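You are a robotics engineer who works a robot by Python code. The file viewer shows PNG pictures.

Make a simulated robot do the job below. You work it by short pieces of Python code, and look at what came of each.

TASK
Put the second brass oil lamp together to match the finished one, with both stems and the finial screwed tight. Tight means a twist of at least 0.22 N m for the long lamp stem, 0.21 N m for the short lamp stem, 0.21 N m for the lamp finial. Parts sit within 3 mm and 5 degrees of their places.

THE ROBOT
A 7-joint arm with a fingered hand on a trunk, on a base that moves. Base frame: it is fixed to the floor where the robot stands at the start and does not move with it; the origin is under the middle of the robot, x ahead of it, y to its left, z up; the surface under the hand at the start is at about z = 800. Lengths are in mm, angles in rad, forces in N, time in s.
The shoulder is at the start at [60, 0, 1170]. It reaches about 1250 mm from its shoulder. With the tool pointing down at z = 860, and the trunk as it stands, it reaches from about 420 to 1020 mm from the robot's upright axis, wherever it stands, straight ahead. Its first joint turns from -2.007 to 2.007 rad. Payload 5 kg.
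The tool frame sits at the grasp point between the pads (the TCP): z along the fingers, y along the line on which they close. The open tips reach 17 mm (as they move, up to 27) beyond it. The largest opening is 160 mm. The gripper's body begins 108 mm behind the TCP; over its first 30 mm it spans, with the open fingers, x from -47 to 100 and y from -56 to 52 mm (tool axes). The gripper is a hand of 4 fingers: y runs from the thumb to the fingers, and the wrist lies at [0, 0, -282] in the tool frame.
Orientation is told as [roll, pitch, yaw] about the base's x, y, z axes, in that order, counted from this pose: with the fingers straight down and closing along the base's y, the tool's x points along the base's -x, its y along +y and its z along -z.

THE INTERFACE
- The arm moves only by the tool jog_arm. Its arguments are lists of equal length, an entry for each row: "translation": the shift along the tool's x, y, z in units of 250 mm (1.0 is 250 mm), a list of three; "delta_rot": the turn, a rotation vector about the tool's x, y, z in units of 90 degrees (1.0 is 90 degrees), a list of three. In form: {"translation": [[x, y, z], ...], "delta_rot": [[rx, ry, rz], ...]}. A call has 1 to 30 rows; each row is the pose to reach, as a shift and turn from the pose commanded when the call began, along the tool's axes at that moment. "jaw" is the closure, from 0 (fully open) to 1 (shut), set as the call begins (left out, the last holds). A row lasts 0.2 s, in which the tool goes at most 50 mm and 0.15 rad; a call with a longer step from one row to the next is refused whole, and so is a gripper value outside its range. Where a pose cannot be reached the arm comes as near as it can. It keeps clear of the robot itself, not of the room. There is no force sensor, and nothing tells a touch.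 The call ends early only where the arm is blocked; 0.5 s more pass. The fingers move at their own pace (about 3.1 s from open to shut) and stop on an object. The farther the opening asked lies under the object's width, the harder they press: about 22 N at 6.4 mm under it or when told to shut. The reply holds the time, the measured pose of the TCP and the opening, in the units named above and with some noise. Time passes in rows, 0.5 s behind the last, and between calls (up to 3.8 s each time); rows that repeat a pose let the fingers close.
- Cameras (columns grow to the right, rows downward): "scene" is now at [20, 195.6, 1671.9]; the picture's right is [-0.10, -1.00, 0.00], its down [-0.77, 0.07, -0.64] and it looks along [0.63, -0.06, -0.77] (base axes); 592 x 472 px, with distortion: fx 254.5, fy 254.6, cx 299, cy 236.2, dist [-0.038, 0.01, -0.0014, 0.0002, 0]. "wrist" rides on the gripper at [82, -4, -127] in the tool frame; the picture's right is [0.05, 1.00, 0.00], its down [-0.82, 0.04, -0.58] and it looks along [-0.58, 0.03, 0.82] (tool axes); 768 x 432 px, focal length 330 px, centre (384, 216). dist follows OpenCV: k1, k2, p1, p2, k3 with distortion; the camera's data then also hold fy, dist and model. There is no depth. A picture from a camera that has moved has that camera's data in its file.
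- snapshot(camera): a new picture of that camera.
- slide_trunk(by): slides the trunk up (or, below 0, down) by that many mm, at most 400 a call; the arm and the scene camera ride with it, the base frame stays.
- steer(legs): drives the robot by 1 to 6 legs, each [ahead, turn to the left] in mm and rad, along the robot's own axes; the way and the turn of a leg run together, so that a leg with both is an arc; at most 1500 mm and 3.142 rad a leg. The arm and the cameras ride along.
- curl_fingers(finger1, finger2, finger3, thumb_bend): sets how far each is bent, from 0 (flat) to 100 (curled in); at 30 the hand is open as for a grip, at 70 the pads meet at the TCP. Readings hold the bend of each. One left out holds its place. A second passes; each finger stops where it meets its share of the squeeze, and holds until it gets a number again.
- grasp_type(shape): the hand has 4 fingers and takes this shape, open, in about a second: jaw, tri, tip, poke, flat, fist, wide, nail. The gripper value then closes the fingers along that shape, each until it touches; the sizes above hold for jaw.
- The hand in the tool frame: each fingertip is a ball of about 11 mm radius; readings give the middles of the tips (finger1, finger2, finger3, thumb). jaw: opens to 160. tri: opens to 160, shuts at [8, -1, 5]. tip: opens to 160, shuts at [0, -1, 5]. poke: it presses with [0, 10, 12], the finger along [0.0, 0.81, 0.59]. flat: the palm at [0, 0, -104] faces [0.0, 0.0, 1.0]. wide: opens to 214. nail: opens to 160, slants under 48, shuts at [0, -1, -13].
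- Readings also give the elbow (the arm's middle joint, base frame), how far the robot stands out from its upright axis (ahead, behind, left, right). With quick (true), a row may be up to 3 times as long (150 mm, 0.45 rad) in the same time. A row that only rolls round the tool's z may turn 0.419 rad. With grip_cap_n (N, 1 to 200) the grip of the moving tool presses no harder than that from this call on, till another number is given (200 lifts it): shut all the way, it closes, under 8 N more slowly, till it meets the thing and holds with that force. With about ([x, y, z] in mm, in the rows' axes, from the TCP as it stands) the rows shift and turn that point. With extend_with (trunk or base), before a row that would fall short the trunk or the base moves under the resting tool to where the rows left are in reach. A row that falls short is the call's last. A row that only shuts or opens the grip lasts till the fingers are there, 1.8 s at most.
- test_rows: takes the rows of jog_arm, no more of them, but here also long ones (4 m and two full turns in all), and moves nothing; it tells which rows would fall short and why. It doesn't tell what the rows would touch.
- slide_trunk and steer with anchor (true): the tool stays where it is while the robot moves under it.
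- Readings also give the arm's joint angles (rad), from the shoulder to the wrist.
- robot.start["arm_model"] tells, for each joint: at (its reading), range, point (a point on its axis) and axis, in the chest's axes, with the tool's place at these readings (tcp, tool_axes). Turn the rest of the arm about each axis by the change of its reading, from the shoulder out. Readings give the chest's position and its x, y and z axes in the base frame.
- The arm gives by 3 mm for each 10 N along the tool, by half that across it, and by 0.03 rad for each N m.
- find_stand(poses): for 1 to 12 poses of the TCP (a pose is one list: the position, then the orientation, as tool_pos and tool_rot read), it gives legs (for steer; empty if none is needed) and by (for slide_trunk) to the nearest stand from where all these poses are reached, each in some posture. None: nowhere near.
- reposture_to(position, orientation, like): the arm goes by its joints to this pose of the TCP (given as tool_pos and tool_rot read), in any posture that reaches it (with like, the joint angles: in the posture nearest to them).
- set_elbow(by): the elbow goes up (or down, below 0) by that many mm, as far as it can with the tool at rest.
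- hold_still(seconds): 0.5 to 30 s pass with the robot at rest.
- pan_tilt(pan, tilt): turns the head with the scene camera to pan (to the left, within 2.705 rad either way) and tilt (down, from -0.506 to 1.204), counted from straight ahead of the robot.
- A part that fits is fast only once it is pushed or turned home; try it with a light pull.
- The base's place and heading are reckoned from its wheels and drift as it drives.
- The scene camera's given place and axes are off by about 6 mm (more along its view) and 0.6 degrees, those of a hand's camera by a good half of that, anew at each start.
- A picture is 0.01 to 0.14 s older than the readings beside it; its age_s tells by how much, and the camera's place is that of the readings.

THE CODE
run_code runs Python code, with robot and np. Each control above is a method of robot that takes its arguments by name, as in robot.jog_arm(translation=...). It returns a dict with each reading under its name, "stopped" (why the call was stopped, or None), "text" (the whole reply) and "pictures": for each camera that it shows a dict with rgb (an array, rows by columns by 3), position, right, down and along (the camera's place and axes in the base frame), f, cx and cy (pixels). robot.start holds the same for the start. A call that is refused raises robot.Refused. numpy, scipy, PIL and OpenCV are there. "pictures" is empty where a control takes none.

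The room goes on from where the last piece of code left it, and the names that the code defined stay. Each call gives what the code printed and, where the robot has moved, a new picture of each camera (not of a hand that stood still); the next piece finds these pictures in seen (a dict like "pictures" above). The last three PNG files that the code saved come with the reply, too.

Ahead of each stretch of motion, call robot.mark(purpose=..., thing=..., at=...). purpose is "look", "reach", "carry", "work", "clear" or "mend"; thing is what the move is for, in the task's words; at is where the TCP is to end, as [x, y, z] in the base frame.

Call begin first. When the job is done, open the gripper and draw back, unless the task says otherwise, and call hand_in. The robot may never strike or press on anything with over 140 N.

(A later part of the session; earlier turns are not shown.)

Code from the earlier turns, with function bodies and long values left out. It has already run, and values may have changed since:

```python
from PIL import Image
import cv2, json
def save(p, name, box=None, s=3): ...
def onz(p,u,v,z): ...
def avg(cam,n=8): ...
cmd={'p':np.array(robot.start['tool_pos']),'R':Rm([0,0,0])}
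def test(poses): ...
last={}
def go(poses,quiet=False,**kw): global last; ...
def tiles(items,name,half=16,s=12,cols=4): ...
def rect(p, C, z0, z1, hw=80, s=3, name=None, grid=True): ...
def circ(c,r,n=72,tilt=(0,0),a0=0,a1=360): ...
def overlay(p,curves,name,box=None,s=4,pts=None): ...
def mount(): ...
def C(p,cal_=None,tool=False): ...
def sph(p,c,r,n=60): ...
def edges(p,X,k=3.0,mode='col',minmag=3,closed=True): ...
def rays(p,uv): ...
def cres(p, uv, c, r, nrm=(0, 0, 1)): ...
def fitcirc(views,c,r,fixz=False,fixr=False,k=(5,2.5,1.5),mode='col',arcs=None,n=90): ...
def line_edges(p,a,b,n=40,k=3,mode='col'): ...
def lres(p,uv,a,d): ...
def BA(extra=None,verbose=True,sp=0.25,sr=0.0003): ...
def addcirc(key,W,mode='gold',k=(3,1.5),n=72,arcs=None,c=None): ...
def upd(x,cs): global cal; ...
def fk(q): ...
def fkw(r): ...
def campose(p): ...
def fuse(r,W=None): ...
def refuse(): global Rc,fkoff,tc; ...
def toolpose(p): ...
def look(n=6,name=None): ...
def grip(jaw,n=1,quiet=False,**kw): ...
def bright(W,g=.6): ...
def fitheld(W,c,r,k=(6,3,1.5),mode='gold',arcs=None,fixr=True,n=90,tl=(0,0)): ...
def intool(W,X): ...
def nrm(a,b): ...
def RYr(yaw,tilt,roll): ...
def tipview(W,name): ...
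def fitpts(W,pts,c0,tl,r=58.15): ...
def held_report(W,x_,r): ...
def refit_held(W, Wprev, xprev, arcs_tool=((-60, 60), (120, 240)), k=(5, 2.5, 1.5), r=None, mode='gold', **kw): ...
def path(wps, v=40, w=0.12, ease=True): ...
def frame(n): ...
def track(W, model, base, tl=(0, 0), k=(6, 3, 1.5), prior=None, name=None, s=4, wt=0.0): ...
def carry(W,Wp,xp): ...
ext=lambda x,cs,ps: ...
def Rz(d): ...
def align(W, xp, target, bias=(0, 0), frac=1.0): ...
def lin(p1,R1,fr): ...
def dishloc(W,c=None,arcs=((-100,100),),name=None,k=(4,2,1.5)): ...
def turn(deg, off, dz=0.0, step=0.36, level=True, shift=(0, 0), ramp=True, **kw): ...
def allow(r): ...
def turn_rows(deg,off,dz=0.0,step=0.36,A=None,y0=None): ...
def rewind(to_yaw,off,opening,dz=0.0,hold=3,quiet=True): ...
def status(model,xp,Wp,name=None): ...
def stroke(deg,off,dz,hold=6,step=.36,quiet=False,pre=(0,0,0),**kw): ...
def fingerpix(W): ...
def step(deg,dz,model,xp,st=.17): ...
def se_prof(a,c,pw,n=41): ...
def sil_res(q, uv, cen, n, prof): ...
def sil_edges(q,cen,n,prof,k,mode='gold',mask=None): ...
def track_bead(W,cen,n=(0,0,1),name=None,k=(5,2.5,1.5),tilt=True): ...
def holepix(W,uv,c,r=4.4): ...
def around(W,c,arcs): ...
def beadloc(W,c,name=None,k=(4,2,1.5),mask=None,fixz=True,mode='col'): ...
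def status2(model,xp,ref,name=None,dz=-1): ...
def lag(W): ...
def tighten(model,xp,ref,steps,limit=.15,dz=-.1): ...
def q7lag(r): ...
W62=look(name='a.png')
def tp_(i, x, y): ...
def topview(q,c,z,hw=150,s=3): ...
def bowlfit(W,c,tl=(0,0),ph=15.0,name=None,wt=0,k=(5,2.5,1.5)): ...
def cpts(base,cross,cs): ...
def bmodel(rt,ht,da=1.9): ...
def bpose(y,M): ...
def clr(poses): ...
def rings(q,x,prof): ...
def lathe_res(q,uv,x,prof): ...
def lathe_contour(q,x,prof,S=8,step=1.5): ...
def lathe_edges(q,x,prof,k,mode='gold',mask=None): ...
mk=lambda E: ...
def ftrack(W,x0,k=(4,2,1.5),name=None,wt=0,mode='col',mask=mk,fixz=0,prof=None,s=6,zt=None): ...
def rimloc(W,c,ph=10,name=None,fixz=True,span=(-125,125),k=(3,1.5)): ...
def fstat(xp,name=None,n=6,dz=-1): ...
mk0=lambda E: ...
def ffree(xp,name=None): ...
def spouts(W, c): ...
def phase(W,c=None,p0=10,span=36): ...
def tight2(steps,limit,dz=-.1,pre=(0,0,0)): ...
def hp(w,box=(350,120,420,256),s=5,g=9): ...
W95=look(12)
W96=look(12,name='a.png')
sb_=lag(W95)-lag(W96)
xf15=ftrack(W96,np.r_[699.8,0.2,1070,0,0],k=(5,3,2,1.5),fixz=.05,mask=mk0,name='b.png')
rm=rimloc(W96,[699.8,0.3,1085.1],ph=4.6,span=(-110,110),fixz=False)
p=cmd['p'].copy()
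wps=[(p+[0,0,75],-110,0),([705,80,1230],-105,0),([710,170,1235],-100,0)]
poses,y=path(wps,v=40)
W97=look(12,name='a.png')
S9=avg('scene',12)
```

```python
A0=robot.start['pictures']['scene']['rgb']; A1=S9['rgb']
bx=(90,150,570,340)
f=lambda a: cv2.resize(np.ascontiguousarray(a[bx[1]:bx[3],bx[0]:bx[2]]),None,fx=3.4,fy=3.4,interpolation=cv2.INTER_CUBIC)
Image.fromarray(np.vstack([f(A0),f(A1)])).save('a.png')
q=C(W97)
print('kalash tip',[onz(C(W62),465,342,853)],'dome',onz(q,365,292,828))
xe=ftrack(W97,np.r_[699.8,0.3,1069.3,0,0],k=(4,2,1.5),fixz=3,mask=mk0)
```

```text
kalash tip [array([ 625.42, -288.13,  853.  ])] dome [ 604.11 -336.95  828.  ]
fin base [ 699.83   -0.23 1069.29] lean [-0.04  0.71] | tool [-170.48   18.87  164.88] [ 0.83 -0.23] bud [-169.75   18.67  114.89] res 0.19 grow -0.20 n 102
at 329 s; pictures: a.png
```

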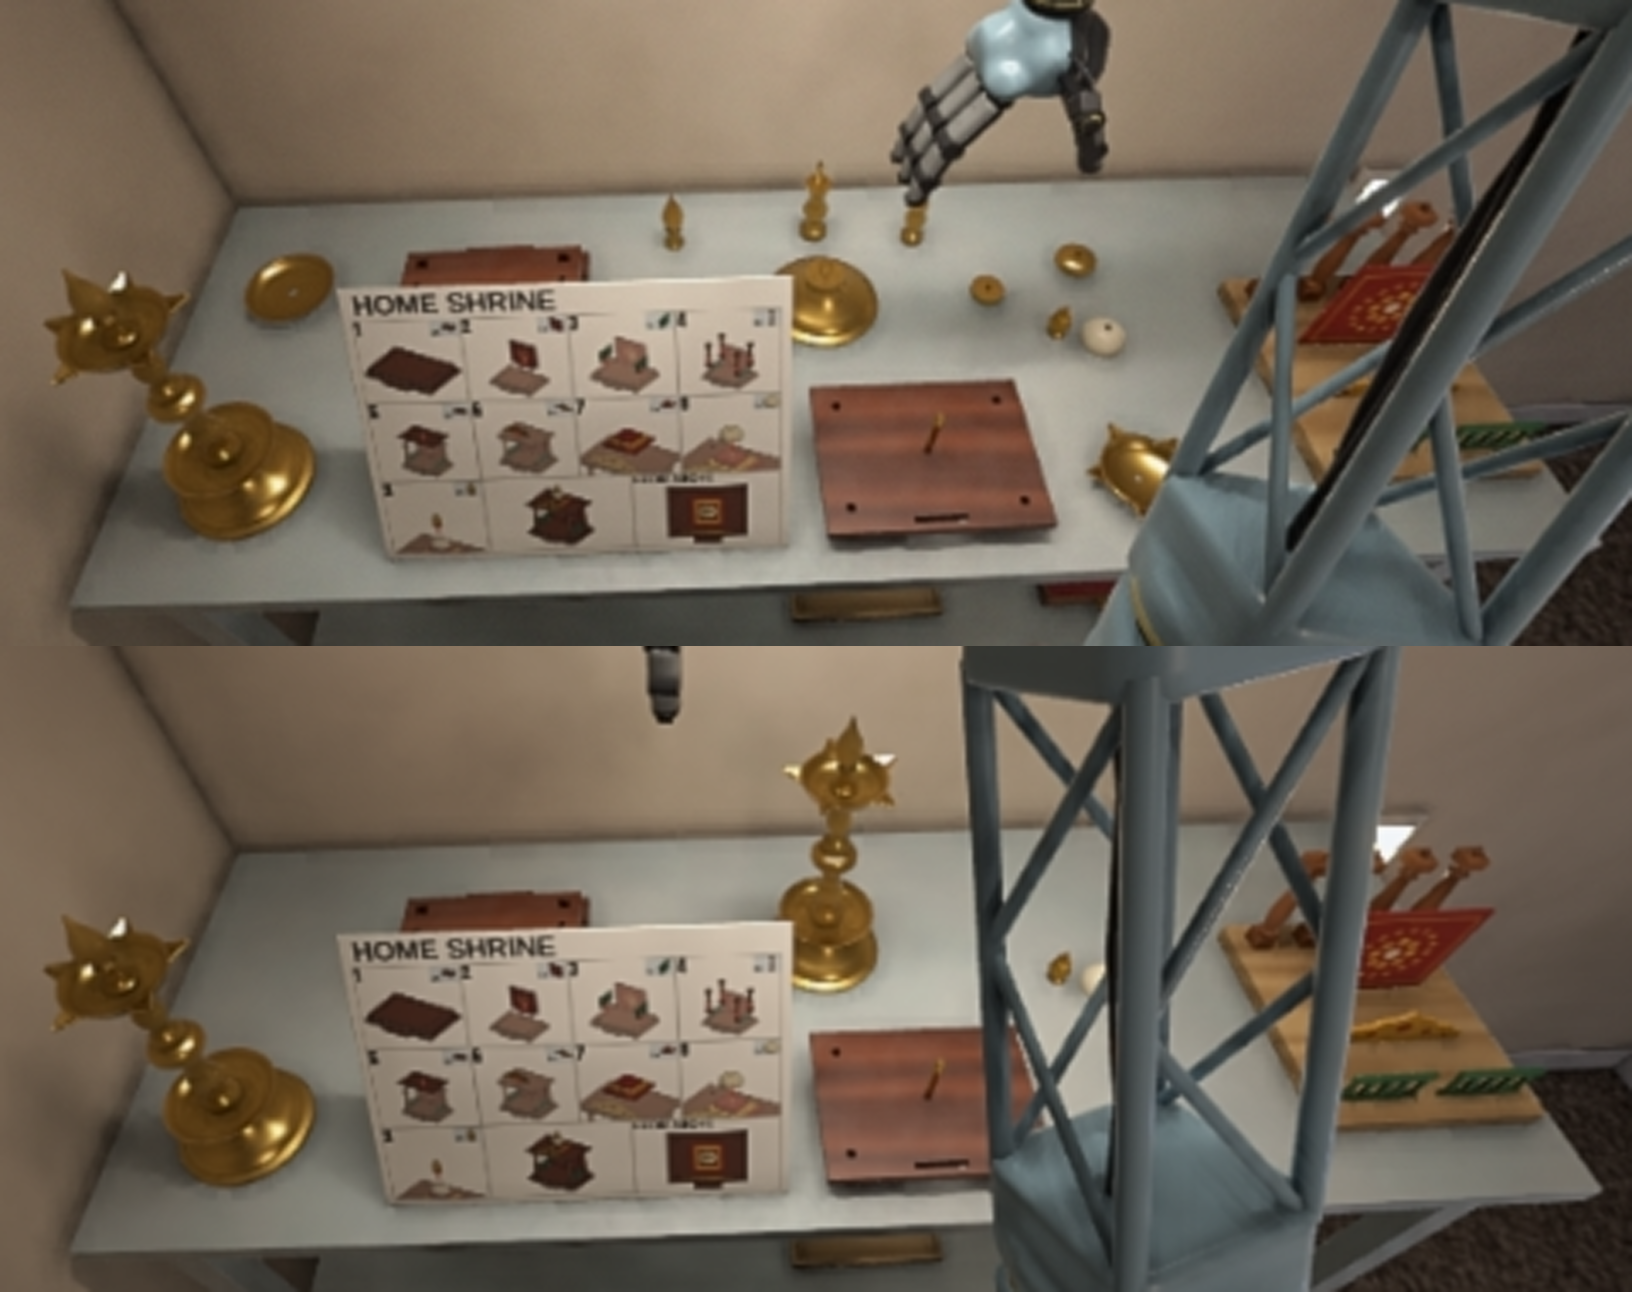

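Request:
hand_in()

```text
Handed in.
```

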